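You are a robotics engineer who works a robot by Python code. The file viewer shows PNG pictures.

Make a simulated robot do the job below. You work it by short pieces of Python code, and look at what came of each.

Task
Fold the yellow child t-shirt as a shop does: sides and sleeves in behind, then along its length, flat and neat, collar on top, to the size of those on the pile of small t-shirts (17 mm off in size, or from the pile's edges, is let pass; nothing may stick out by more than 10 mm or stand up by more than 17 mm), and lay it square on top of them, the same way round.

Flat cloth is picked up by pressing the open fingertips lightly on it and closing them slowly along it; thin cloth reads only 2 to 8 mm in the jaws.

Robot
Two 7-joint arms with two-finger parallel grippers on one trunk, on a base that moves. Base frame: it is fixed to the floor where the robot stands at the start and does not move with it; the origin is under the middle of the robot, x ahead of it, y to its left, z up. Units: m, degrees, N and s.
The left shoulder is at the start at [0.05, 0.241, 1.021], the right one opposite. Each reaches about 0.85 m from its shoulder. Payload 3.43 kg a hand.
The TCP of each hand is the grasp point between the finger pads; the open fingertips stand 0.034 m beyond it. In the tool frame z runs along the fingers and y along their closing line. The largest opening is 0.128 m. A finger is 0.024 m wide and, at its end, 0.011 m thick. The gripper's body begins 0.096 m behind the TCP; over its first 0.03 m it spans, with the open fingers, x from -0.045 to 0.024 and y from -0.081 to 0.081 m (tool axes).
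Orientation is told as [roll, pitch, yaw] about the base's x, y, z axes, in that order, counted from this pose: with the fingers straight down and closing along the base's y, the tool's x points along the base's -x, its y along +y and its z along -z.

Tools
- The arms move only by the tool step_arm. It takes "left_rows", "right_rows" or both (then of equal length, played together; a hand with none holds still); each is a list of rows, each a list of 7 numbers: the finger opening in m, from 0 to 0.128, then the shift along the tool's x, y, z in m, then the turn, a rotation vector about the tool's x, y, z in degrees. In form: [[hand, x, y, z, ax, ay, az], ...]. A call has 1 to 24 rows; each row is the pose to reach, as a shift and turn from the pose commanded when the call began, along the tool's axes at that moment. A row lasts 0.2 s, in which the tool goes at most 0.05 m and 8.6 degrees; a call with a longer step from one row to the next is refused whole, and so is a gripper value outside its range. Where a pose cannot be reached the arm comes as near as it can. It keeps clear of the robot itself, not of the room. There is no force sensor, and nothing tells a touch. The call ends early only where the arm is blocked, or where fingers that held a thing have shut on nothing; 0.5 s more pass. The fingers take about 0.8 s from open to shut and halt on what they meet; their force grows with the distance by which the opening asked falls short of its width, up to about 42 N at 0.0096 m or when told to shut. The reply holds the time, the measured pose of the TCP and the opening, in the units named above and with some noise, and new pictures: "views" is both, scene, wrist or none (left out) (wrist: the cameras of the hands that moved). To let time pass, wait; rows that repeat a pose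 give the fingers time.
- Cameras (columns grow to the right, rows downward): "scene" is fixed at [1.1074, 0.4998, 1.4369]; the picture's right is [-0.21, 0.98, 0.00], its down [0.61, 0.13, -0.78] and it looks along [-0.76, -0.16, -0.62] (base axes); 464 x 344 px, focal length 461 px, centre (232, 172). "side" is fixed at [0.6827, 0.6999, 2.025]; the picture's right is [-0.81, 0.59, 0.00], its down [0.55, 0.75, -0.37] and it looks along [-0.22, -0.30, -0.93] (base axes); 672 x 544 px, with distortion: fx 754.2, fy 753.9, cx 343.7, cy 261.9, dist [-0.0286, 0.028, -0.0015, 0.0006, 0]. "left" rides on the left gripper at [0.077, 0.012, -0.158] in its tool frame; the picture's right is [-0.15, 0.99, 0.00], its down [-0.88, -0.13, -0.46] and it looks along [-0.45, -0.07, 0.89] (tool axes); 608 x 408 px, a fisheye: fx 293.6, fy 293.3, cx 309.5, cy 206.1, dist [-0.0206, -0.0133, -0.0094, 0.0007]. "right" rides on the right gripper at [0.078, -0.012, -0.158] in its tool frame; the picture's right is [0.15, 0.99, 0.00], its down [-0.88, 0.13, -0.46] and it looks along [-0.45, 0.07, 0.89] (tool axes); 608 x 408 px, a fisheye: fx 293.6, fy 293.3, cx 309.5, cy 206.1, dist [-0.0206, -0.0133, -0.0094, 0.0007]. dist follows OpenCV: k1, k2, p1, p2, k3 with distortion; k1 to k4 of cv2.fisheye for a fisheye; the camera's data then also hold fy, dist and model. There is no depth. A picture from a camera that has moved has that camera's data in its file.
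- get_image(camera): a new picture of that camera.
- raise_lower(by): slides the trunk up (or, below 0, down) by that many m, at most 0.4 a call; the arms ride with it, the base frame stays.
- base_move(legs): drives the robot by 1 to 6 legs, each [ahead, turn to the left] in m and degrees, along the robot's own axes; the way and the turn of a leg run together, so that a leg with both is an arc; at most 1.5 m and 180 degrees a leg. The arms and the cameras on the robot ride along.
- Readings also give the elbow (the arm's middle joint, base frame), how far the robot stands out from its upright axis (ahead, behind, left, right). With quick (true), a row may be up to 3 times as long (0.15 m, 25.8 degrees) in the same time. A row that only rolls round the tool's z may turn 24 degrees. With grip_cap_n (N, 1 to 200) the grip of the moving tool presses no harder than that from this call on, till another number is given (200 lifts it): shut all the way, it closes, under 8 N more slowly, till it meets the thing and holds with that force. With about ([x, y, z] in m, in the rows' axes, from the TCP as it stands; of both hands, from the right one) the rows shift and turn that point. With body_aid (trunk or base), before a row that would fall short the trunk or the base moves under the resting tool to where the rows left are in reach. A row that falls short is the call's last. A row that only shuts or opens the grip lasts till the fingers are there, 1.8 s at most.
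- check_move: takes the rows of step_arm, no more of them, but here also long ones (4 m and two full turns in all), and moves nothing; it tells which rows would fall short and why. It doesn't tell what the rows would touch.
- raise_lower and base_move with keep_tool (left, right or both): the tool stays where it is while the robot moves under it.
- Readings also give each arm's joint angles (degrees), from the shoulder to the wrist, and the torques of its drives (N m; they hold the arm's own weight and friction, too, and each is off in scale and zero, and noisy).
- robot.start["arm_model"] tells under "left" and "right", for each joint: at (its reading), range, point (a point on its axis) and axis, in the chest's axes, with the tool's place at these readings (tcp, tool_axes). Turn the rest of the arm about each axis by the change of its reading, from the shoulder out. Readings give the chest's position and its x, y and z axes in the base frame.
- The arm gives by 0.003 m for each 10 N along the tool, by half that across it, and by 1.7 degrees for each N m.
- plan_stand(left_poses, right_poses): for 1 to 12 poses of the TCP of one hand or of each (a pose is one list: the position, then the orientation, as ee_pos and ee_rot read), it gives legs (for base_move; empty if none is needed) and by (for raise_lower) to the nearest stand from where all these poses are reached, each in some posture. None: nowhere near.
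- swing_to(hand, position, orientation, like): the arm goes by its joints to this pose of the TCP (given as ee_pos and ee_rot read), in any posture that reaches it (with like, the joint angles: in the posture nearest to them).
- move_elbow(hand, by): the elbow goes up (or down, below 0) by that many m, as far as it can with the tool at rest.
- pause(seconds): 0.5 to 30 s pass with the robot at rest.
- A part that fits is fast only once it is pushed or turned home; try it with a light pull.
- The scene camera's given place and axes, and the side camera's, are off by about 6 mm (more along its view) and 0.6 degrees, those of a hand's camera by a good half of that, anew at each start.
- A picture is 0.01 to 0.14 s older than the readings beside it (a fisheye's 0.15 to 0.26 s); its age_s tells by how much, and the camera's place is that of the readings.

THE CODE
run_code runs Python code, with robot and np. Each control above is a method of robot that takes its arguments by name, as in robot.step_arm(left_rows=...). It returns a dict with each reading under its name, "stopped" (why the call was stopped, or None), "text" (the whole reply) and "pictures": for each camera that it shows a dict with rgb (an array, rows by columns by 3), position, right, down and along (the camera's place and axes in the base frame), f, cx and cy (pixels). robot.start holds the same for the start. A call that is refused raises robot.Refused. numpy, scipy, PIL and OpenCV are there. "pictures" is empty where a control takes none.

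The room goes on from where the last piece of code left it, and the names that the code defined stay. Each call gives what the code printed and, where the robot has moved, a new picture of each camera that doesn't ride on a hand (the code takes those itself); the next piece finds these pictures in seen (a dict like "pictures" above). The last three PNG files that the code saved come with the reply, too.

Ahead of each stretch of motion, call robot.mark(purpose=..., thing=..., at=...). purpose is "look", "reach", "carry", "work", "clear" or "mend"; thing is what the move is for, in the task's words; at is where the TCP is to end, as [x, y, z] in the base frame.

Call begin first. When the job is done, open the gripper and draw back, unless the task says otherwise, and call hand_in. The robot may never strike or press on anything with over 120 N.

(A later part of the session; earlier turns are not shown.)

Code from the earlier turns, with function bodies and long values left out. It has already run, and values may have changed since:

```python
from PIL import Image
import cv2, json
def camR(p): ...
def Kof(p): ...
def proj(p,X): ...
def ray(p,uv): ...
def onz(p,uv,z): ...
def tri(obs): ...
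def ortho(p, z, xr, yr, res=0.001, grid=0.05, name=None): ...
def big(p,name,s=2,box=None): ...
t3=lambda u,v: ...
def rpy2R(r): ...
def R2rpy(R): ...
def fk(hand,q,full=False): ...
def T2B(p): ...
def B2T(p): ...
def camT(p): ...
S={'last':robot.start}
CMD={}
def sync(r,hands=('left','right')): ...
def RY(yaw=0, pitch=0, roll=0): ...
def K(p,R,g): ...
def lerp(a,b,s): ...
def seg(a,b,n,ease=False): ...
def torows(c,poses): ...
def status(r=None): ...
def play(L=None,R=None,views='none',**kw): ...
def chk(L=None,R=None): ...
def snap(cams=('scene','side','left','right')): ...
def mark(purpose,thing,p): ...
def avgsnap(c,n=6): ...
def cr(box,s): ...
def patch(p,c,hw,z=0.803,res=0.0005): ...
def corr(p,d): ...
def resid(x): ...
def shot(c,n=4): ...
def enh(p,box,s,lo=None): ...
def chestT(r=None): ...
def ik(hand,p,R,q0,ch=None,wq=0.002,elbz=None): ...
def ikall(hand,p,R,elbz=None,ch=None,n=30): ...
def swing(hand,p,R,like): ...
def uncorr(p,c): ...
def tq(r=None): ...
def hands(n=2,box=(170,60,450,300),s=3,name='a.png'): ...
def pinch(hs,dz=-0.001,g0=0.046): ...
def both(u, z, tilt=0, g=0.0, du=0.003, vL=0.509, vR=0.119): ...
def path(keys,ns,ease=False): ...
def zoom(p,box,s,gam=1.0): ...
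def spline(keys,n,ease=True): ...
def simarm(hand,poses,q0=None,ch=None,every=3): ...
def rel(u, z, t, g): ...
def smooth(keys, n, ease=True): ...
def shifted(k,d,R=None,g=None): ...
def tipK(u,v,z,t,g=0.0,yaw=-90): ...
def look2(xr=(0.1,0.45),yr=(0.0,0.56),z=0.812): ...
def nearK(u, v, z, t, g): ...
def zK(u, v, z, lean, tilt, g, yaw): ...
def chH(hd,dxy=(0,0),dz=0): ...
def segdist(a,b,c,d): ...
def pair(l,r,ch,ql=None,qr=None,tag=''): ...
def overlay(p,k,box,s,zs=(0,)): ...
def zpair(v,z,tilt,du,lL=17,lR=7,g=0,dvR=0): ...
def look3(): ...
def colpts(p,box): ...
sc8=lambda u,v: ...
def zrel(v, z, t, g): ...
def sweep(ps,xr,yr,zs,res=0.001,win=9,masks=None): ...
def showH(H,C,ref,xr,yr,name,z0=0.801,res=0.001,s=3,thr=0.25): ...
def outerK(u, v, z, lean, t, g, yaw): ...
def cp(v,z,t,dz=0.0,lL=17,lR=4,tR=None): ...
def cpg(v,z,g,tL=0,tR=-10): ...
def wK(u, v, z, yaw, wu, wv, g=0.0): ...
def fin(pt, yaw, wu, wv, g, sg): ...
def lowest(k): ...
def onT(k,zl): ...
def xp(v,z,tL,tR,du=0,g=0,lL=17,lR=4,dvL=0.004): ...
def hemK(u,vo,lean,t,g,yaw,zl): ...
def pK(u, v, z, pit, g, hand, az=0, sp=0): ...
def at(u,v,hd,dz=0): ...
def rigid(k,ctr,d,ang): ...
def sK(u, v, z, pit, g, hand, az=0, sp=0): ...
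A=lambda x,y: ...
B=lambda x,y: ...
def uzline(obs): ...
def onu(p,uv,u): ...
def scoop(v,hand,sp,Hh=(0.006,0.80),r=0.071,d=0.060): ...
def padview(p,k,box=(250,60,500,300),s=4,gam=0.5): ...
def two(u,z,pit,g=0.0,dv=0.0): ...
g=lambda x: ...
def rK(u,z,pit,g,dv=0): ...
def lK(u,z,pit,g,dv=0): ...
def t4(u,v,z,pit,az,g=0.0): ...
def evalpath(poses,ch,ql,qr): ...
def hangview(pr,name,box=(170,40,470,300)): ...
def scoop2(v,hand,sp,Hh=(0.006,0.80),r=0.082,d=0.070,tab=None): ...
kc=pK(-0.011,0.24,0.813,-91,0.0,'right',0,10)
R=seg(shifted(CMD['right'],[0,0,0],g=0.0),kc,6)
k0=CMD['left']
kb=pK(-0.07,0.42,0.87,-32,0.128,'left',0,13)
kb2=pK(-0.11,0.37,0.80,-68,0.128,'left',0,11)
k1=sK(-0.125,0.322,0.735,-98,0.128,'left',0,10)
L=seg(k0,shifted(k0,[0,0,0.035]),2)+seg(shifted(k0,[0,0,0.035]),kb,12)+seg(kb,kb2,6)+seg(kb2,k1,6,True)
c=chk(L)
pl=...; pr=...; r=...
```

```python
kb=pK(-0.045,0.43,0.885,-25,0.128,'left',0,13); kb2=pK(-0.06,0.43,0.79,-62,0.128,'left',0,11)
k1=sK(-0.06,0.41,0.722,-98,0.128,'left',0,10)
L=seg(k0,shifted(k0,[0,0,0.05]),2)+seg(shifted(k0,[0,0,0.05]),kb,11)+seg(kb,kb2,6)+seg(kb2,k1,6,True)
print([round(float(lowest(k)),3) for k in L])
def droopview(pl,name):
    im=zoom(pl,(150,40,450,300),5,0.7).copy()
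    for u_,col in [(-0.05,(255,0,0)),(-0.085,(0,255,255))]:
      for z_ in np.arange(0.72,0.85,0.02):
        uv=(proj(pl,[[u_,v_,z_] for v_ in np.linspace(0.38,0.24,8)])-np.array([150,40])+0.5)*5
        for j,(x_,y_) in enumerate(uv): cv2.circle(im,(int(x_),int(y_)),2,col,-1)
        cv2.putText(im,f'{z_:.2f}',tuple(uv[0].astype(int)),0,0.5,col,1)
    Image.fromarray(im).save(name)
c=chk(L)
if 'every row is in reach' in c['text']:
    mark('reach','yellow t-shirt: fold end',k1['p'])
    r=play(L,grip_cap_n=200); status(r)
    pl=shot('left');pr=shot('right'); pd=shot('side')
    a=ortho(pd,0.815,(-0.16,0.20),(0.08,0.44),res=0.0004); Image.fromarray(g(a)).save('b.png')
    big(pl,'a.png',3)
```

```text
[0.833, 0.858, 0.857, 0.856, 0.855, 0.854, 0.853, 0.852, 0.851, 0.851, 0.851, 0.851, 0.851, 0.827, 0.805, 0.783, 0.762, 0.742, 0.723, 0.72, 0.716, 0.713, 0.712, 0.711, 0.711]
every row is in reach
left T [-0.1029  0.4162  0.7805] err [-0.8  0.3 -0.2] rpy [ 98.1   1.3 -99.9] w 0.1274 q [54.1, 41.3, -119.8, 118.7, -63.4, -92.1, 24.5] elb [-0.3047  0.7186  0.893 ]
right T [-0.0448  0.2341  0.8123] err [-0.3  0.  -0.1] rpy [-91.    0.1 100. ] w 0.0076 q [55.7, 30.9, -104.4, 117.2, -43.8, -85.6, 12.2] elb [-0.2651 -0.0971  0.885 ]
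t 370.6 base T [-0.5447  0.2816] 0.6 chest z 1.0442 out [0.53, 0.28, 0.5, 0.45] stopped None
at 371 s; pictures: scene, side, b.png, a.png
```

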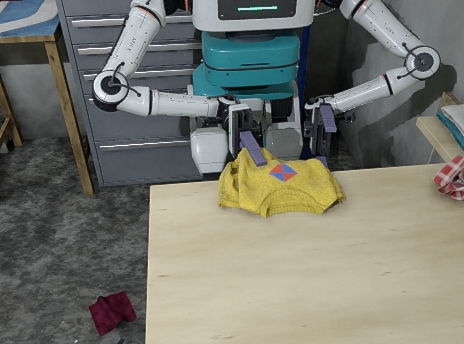

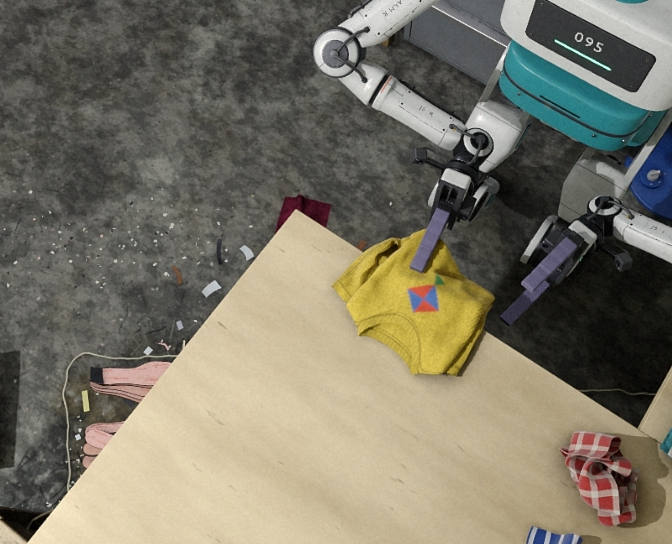

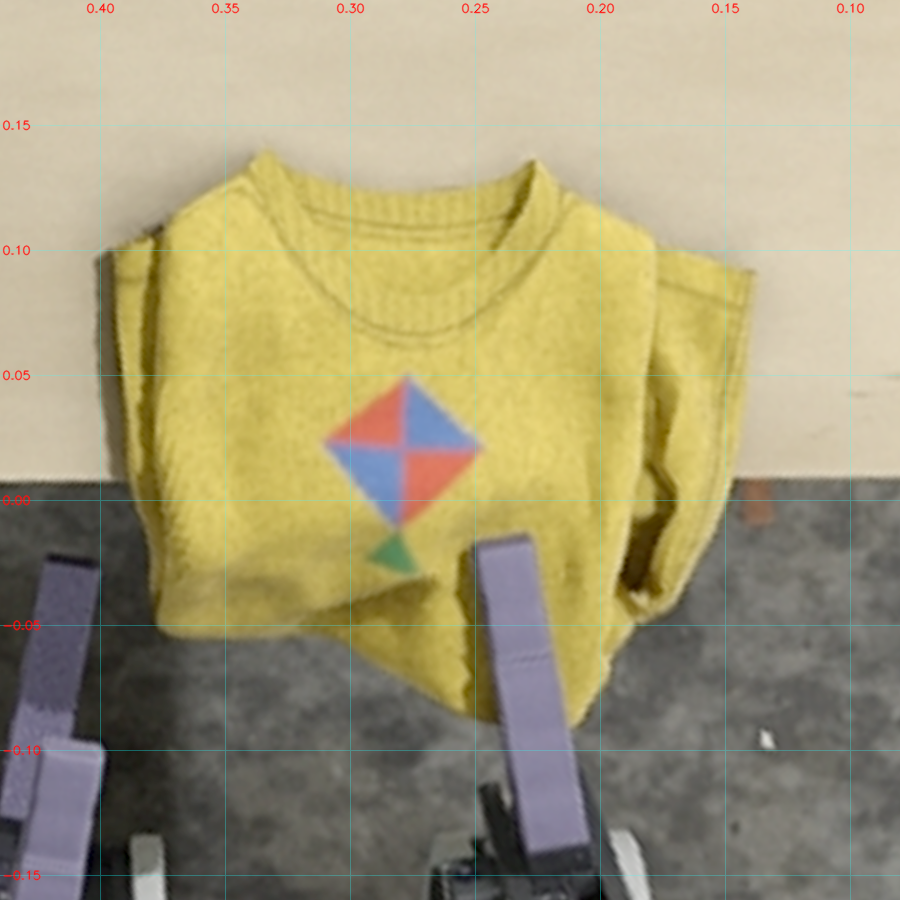

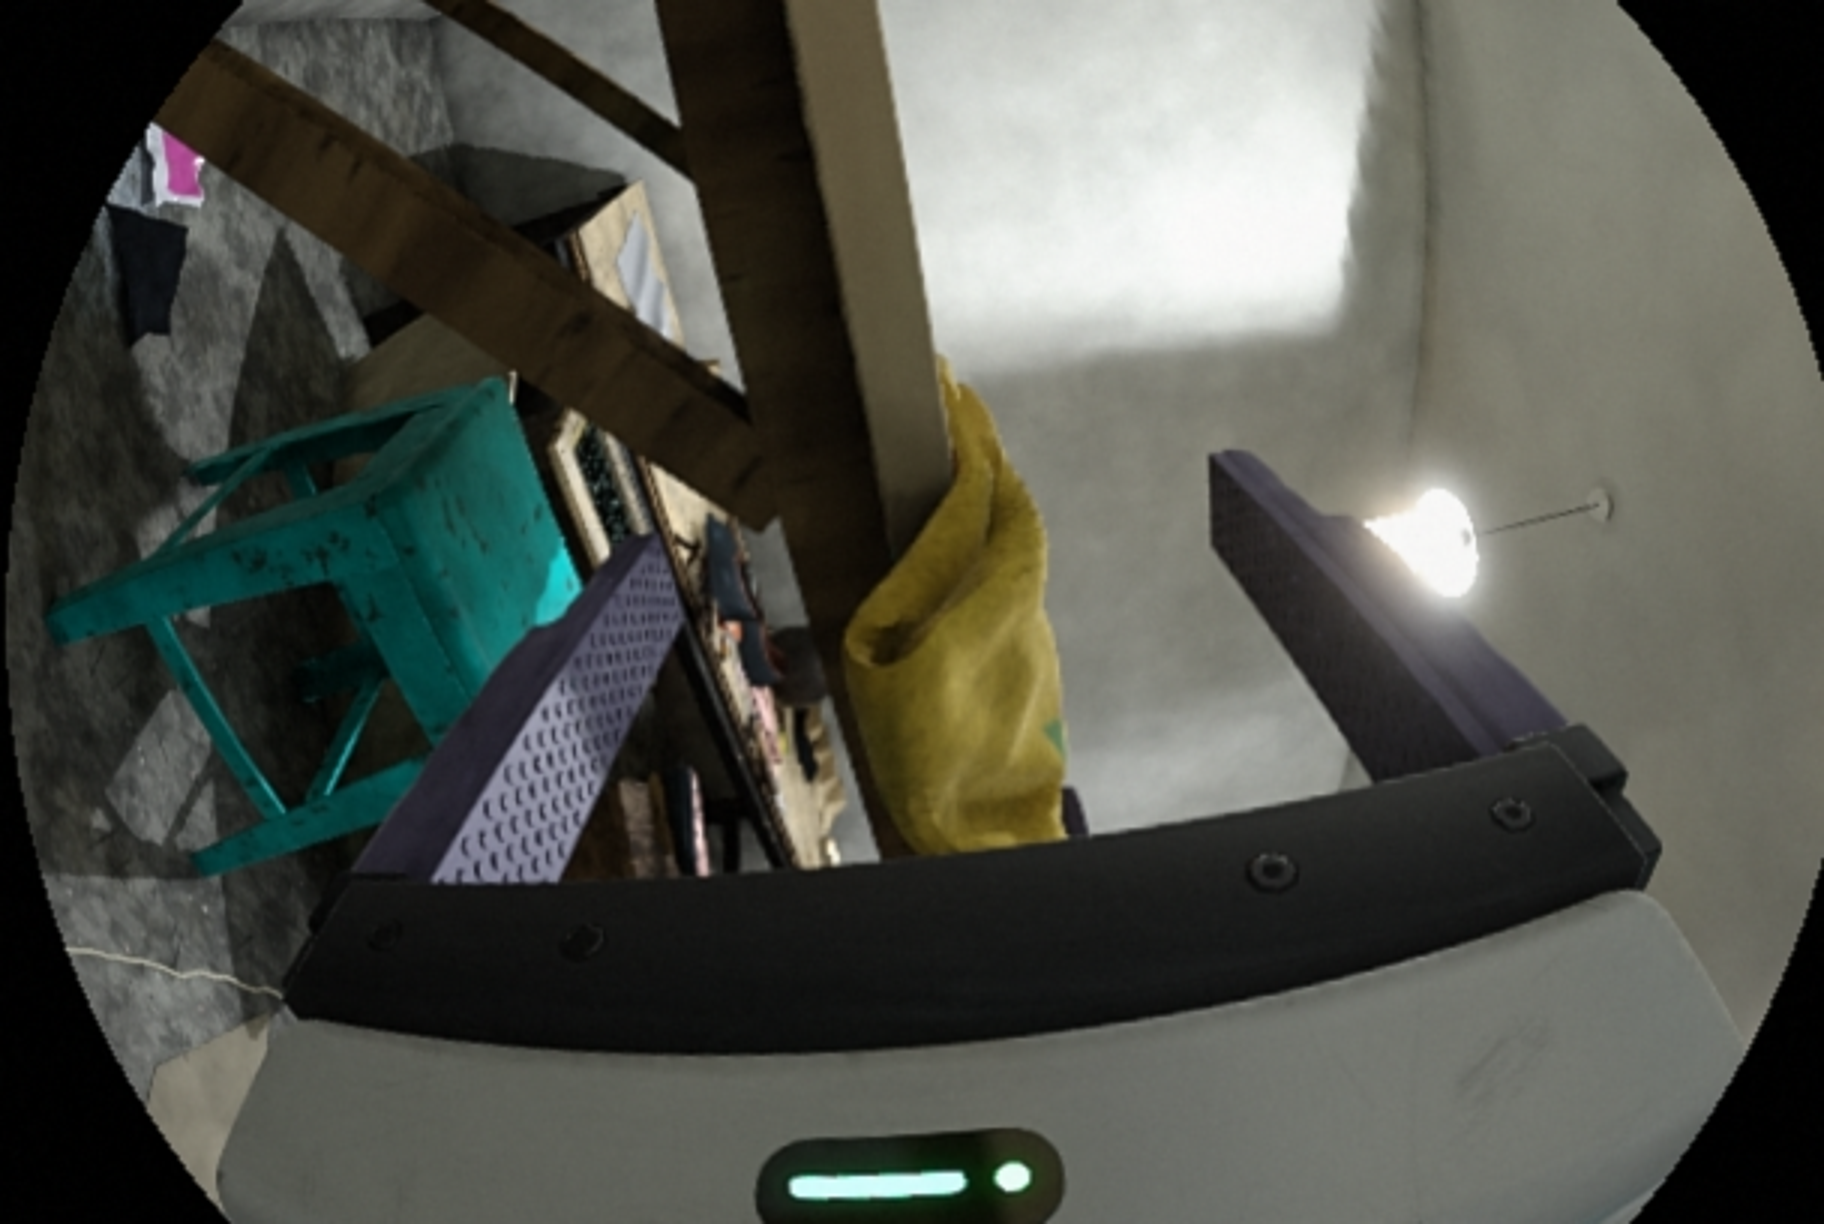

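```python
kin=sK(0.014,0.322,0.745,-100,0.118,'left',0,10)
L=seg(CMD['left'],kin,6,True)+scoop2(0.322,'left',10,tab=[(55,10,0.10),(65,8,0.082),(77,5,0.066),(90,2,0.05)])+[sK(-0.010,0.322,0.803,-91,0.036,'left',0,10),pK(-0.011,0.322,0.813,-91,0.02,'left',0,10)]
c=chk(L)
if 'every row is in reach' in c['text']:
    mark('reach','yellow t-shirt: grasp the fold end',L[-1]['p'])
    r=play(L,grip_cap_n=200); print(r['left_gripper_width'])
    r=robot.step_arm(left_rows=[[0.0,0,0,0,0,0,0]],grip_cap_n=10); S['last']=r; CMD['left']['g']=0.0; status(r)
    pl=shot('left');pr=shot('right'); pd=shot('side')
    a=ortho(pd,0.815,(-0.16,0.20),(0.08,0.44),res=0.0004); Image.fromarray(g(a)).save('b.png')
    Image.fromarray(np.hstack([pl['rgb'],pr['rgb']])).resize((1824,612),Image.BICUBIC).save('c.png')
```

```text
every row is in reach
0.0195
left T [-0.0446  0.3274  0.8127] err [-0.1 -0.5  0.3] rpy [  91.2    0.4 -100. ] w 0.0092 q [59.1, 28.0, -107.7, 115.9, -41.8, -87.3, 13.7] elb [-0.2572  0.6561  0.893 ]
right T [-0.0447  0.2341  0.8122] err [-0.2 -0.  -0.2] rpy [-91.    0.1 100. ] w 0.0076 q [55.7, 31.0, -104.3, 117.3, -43.8, -85.6, 12.1] elb [-0.2642 -0.0974  0.884 ]
t 375.0 base T [-0.5447  0.2816] 0.6 chest z 1.0434 out [0.54, 0.28, 0.43, 0.45] stopped None
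at 375 s; pictures: scene, side, b.png, c.png
```

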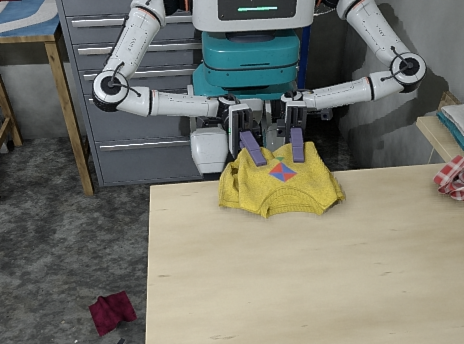

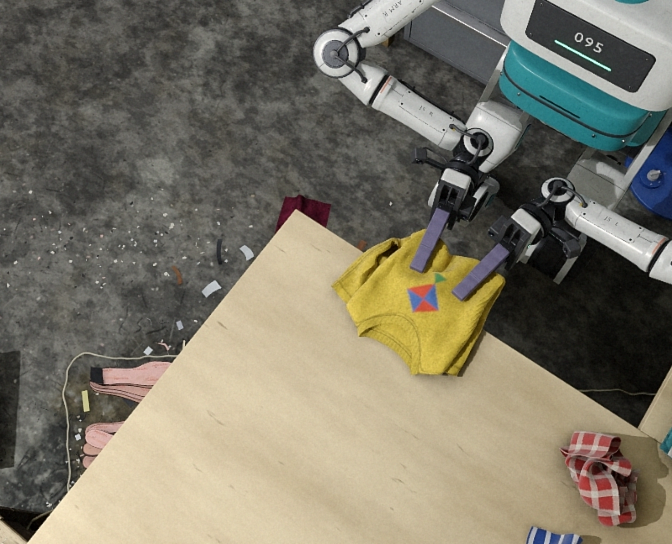

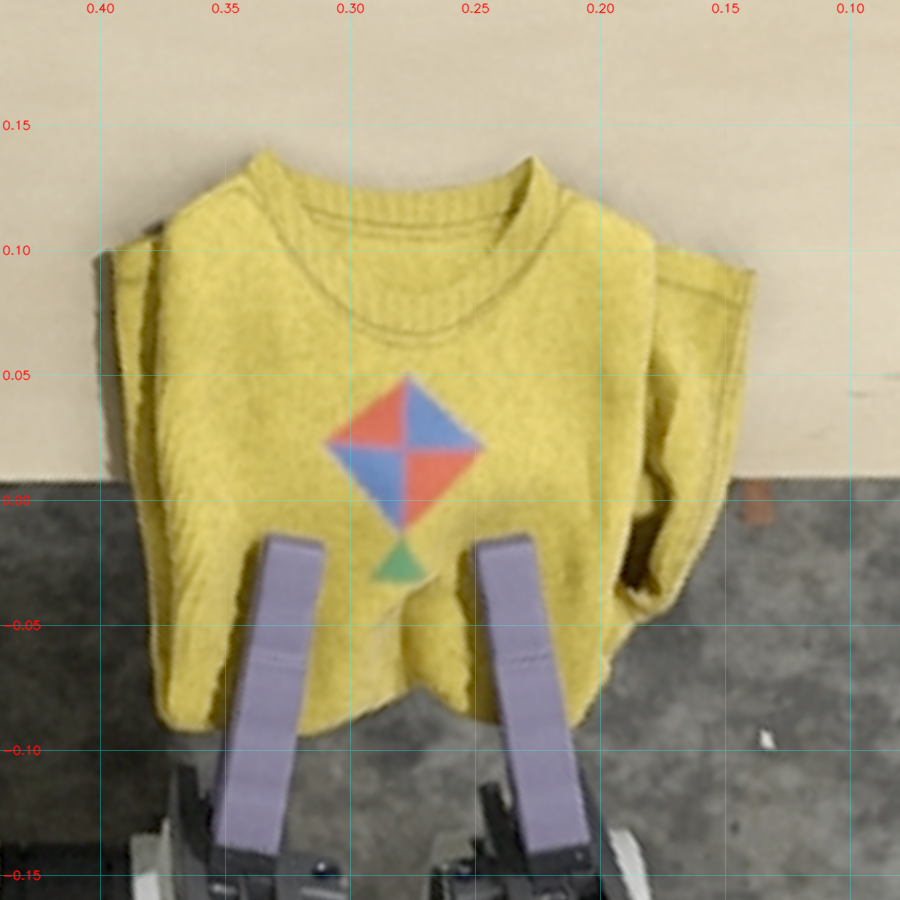

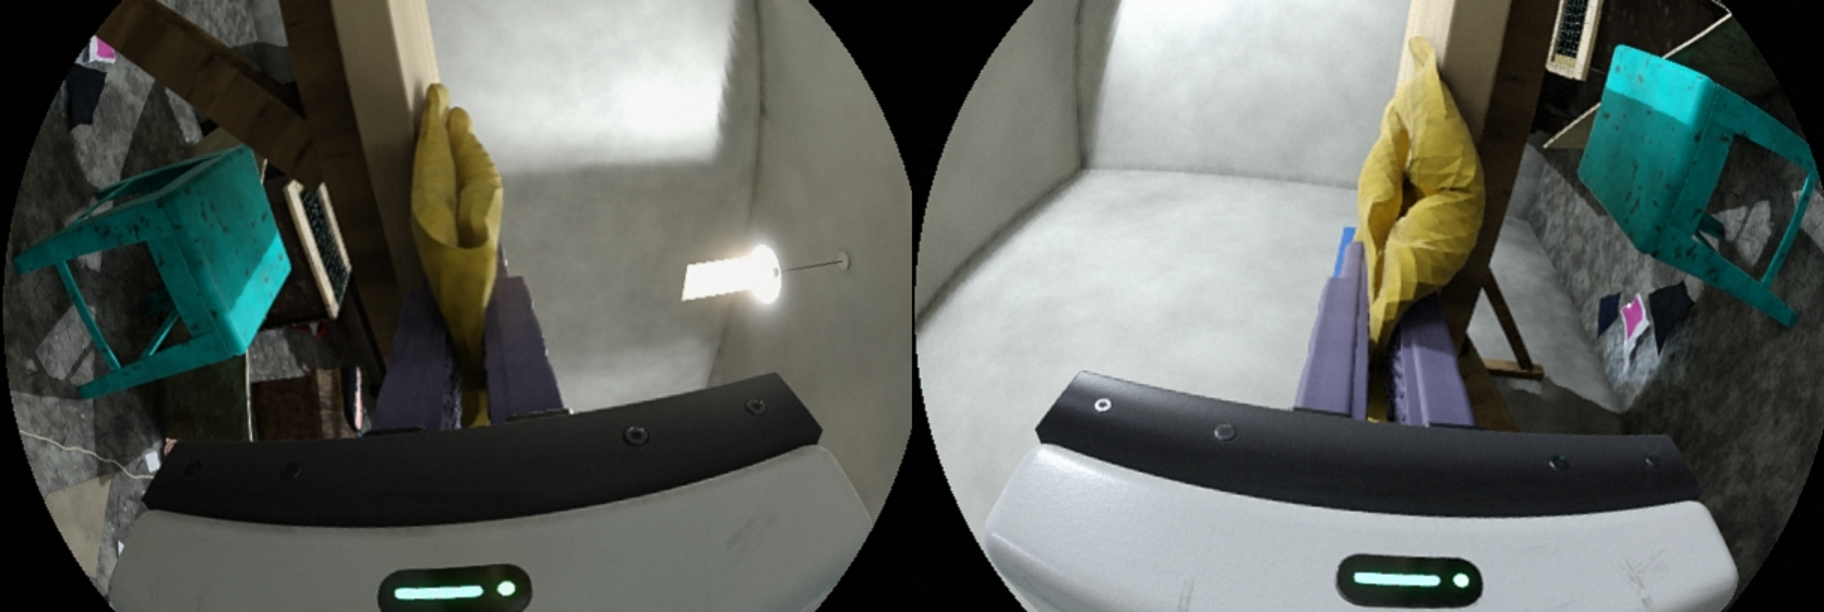

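```python
def T4(u,z,pit,g=0.0,dv=0.0,spl=16,spr=11): return pK(u,0.324+dv,z,pit,g,'left',0,spl),pK(u,0.24+dv,z,pit,g,'right',0,spr)
L,R=path([T4(-0.012,0.84,-78),T4(-0.012,0.89,-52),T4(-0.012,0.935,-28),T4(-0.02,0.965,-6)],[4,5,5,5])
c=chk(L,R)
if 'every row is in reach' in c['text']:
    mark('mend','yellow t-shirt: lift it by the fold end to turn it over',(L[-1]['p']+R[-1]['p'])/2)
    r=play(L,R,grip_cap_n=10); status(r)
    ps=shot('scene');pd=shot('side');pl=shot('left');pr=shot('right')
    big(ps,'a.png',6,(190,40,380,220)); big(pd,'b.png',5,(330,150,560,380))
    Image.fromarray(np.hstack([pl['rgb'],pr['rgb']])).resize((1824,612),Image.BICUBIC).save('c.png')
```

```text
every row is in reach
left T [-0.0241  0.3328  0.9986] err [-0.7 -0.6  1.1] rpy [  6.6 -15.8 -92. ] w 0.0092 q [99.7, 21.2, -70.6, 78.4, 97.6, -97.2, -31.0] elb [-0.2052  0.6227  1.1   ]
right T [-0.0239  0.2336  0.9981] err [-0.4  0.1 -0.1] rpy [ -6.4 -10.9  91.4] w 0.0076 q [98.7, 19.0, -67.9, 77.5, 93.0, -103.4, -29.6] elb [-0.1956 -0.0383  1.096 ]
t 379.5 base T [-0.5447  0.2816] 0.6 chest z 1.0436 out [0.58, 0.28, 0.41, 0.4] stopped None
at 380 s; pictures: scene, side, a.png, b.png, c.png
```

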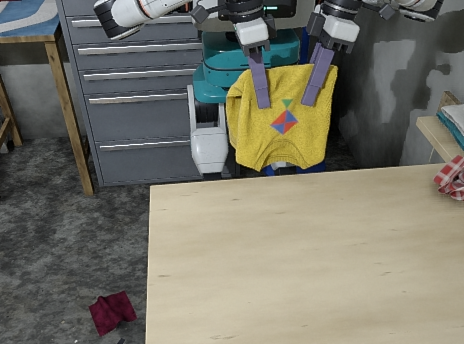

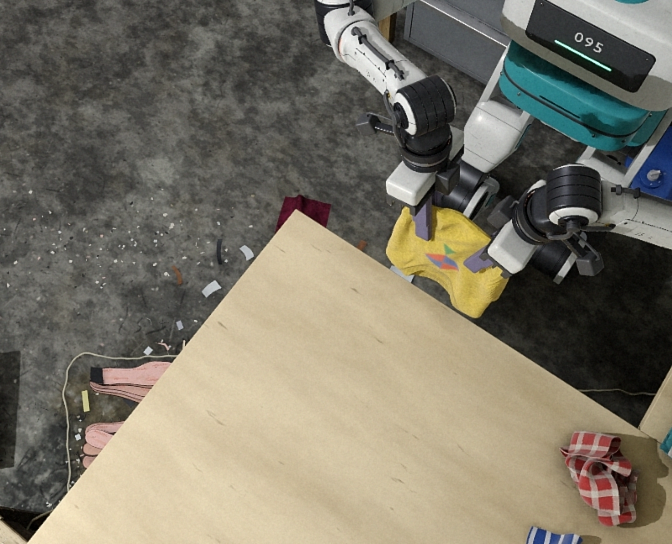

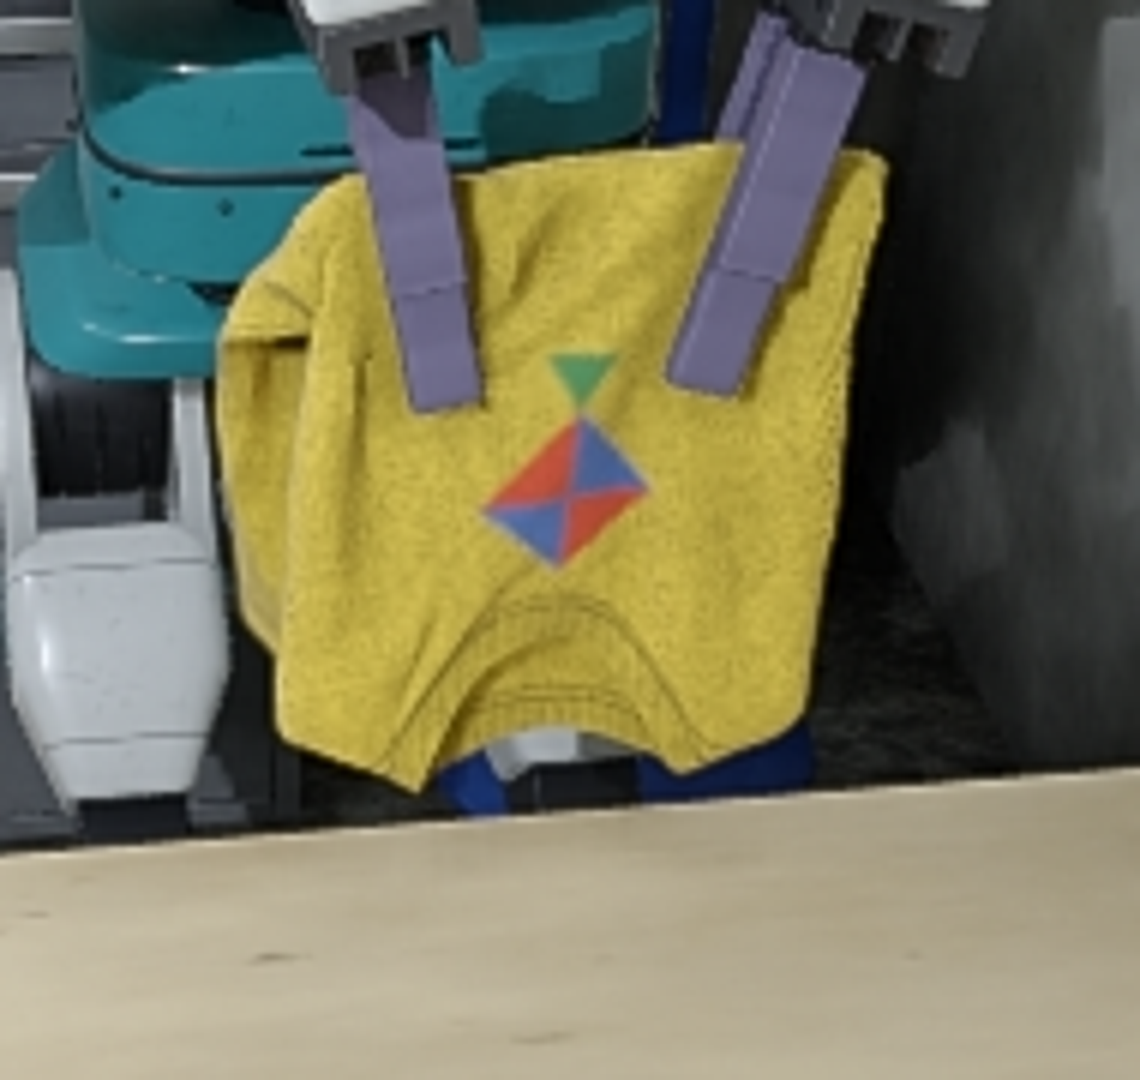

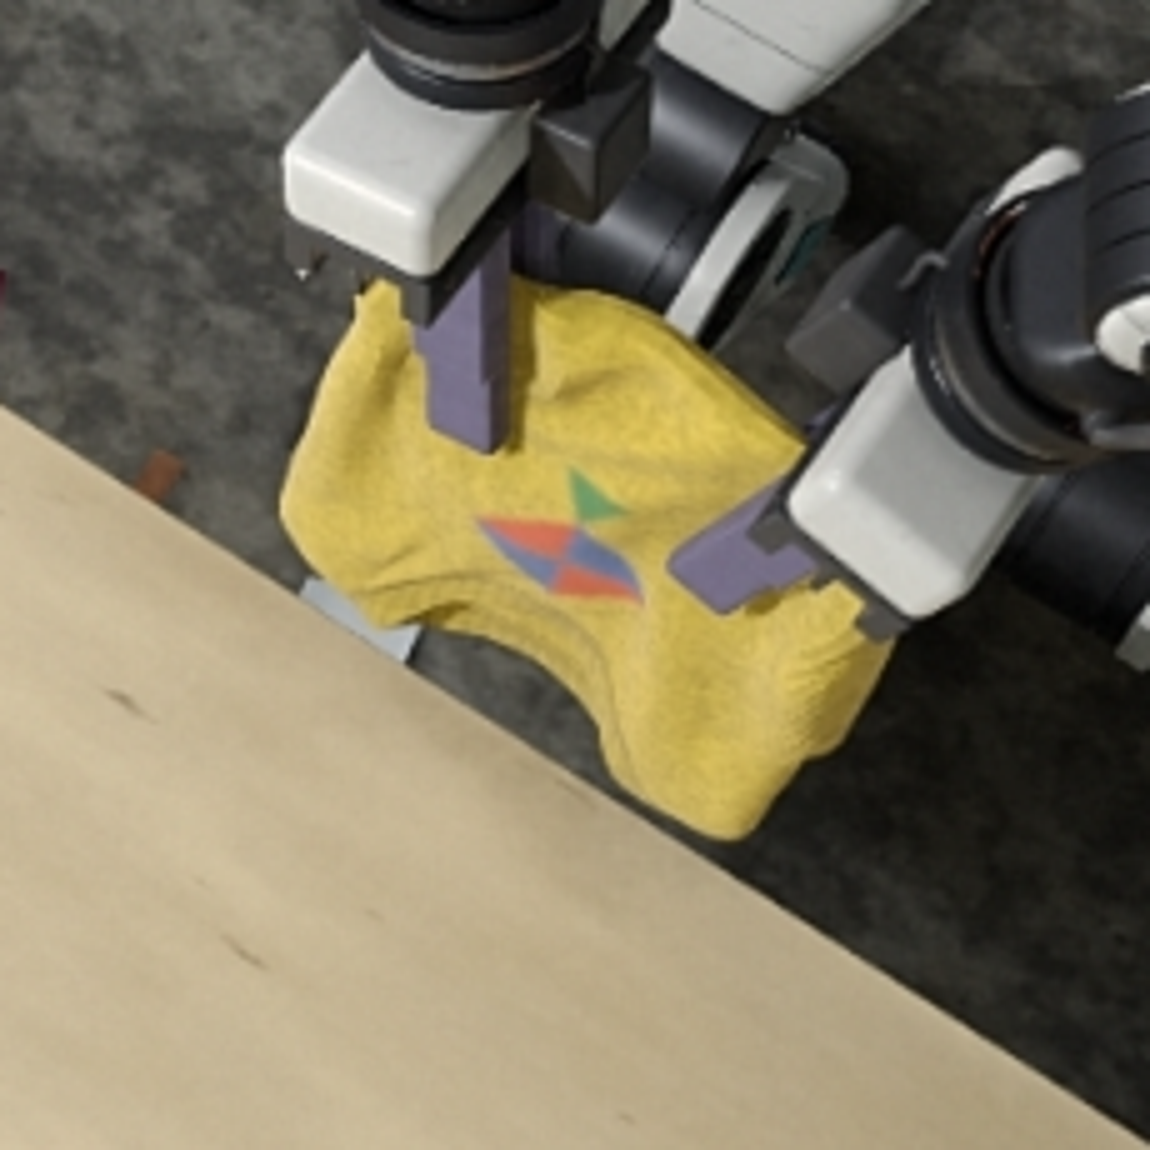

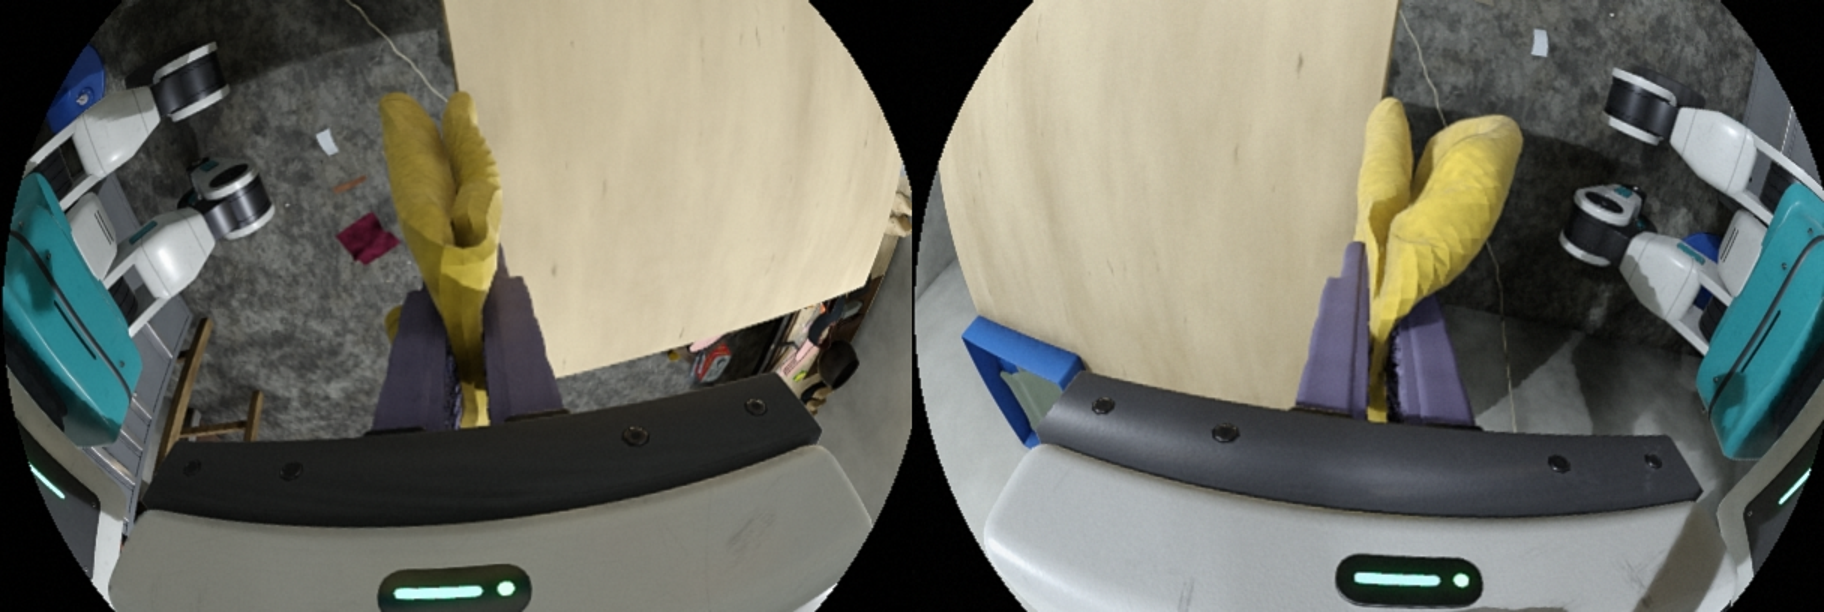

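```python
mark('mend','yellow t-shirt: lay it face-down to open the lower half',[0.17,0.28,0.85])
r=robot.base_move(legs=[[0.25,0]],keep_tool='both'); S['last']=r; status(r)
sync(r); CMD['left']['g']=0.0; CMD['right']['g']=0.0
L,R=path([T4(-0.028,0.925,-4),T4(0.01,0.895,5),T4(0.065,0.862,16),T4(0.115,0.836,25),T4(0.163,0.821,30)],[3,4,6,5,5])
c=chk(L,R)
if 'every row is in reach' in c['text']:
    r=play(L,R,grip_cap_n=10); status(r)
    ps=shot('scene');pd=shot('side');pl=shot('left');pr=shot('right')
    a=ortho(pd,0.825,(-0.06,0.30),(0.10,0.46),res=0.0004); Image.fromarray(g(a)).save('b.png')
    Image.fromarray(np.hstack([pl['rgb'],pr['rgb']])).resize((1824,612),Image.BICUBIC).save('c.png')
```

```text
left T [-0.0232  0.3335  0.9981] err [0.2 0.2 0.6] rpy [  6.2 -16.1 -91.7] w 0.0092 q [104.3, 30.9, -61.6, 129.2, 113.6, -93.9, 13.7] elb [0.017  0.6741 1.12  ]
right T [-0.0233  0.2341  0.9978] err [ 0.2  0.6 -0.4] rpy [ -6.1 -11.   91.4] w 0.0076 q [101.8, 26.6, -58.3, 127.9, 113.3, -102.3, 17.6] elb [ 0.0366 -0.0757  1.112 ]
t 386.1 base T [-0.2922  0.2852] 0.6 chest z 1.0431 out [0.4, 0.28, 0.45, 0.43] stopped None
every row is in reach
left T [0.1793 0.3328 0.8495] err [-0.1 -0.6  0.2] rpy [-30.7 -13.8 -82.1] w 0.0092 q [83.9, 13.5, -76.7, 57.8, 111.5, -105.5, -37.0] elb [0.0584 0.5841 1.015 ]
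right T [0.1793 0.2338 0.8496] err [-0.4  0.2 -0.3] rpy [30.5 -9.7 84.4] w 0.0076 q [86.2, 13.4, -80.7, 57.2, 112.4, -107.2, -37.4] elb [ 0.0651 -0.0041  1.026 ]
t 391.3 base T [-0.2921  0.2852] 0.6 chest z 1.0429 out [0.65, 0.28, 0.36, 0.36] stopped None
at 392 s; pictures: scene, side, b.png, c.png
```

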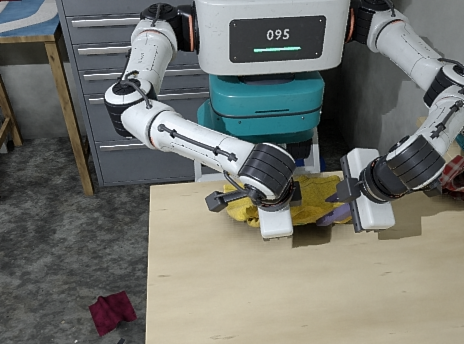

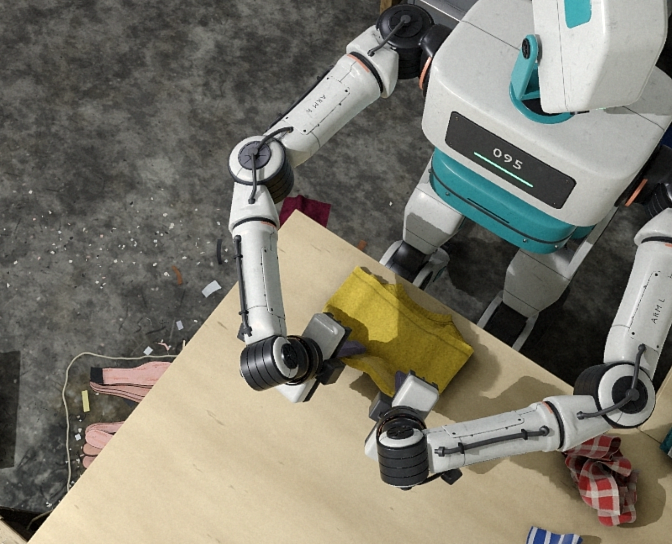

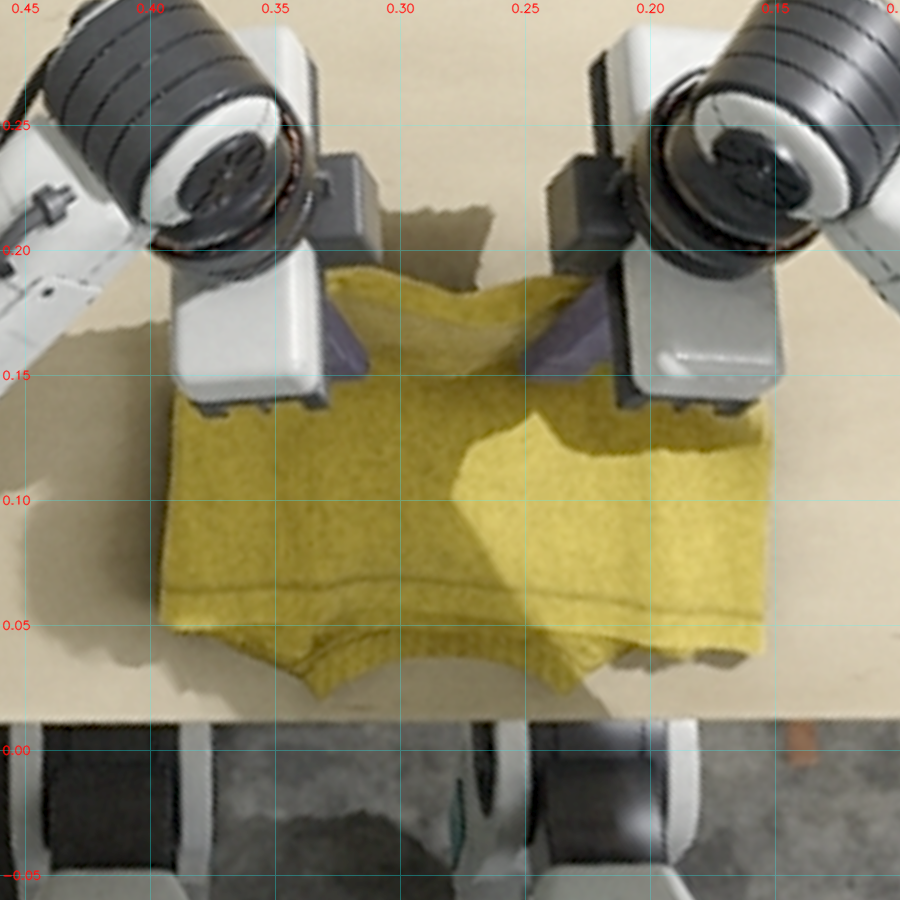

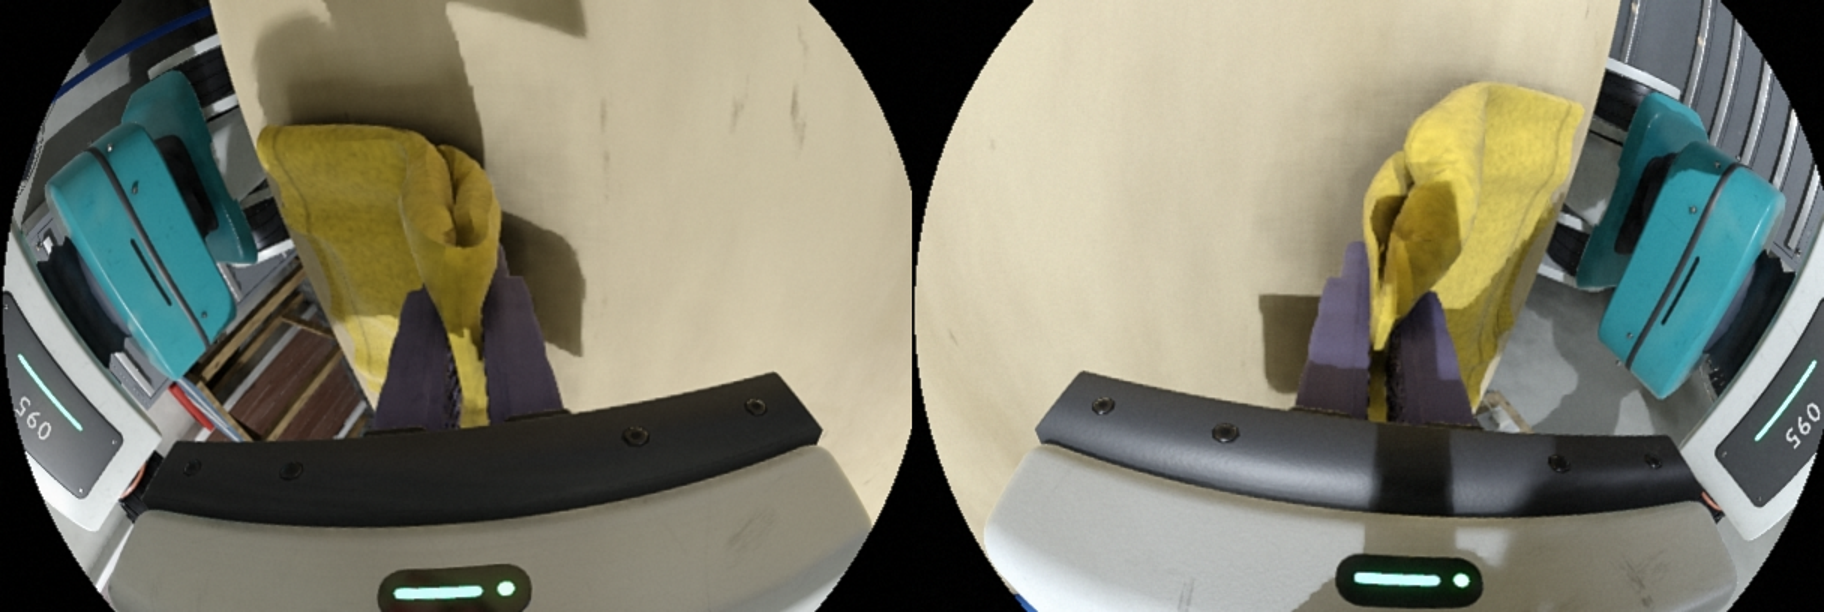

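```python
n=np.array([-np.cos(np.radians(30)),0,np.sin(np.radians(30))])
k1=(shifted(CMD['left'],n*0.009,g=0.036),shifted(CMD['right'],n*0.009,g=0.036))
k4=(pK(0.12,0.43,0.94,-8,0.06,'left',0,12),pK(0.12,0.12,0.94,-8,0.06,'right',0,12))
L,R=path([k1,T4(0.189,0.852,24,0.05),T4(0.212,0.905,13,0.05),k4],[3,4,4,6])
c=chk(L,R)
if 'every row is in reach' in c['text']:
    mark('clear','yellow t-shirt: let go of the fold end',k4[0]['p'])
    r=play(L,R,grip_cap_n=200); status(r)
    ps=shot('scene');pd=shot('side');pl=shot('left');pr=shot('right')
    xr=(-0.01,0.28); yr=(0.12,0.43)
    H,C=sweep([pd,ps],xr,yr,np.arange(0.79,0.875,0.002),win=13); showH(H,C,pd,xr,yr,'a.png',thr=0.2,s=3)
    big(ps,'b.png',6,(190,140,380,290))
    Image.fromarray(np.hstack([pl['rgb'],pr['rgb']])).resize((1824,612),Image.BICUBIC).save('c.png')
```

```text
every row is in reach
left T [0.1154 0.4372 0.9732] err [-0.   0.1  0.3] rpy [  8.2 -11.9 -91.7] w 0.0581 q [96.8, 46.0, -67.3, 113.9, 102.8, -99.0, -20.3] elb [-0.0219  0.7401  1.08  ]
right T [0.1155 0.1128 0.9729] err [ 0.1 -0.1 -0. ] rpy [ -7.9 -11.9  91.6] w 0.0604 q [98.4, 51.8, -69.1, 115.1, 104.7, -98.3, -23.2] elb [-0.036  -0.1842  1.082 ]
t 395.6 base T [-0.2921  0.2852] 0.6 chest z 1.0451 out [0.46, 0.28, 0.52, 0.54] stopped None
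at 396 s; pictures: scene, side, a.png, b.png, c.png
```

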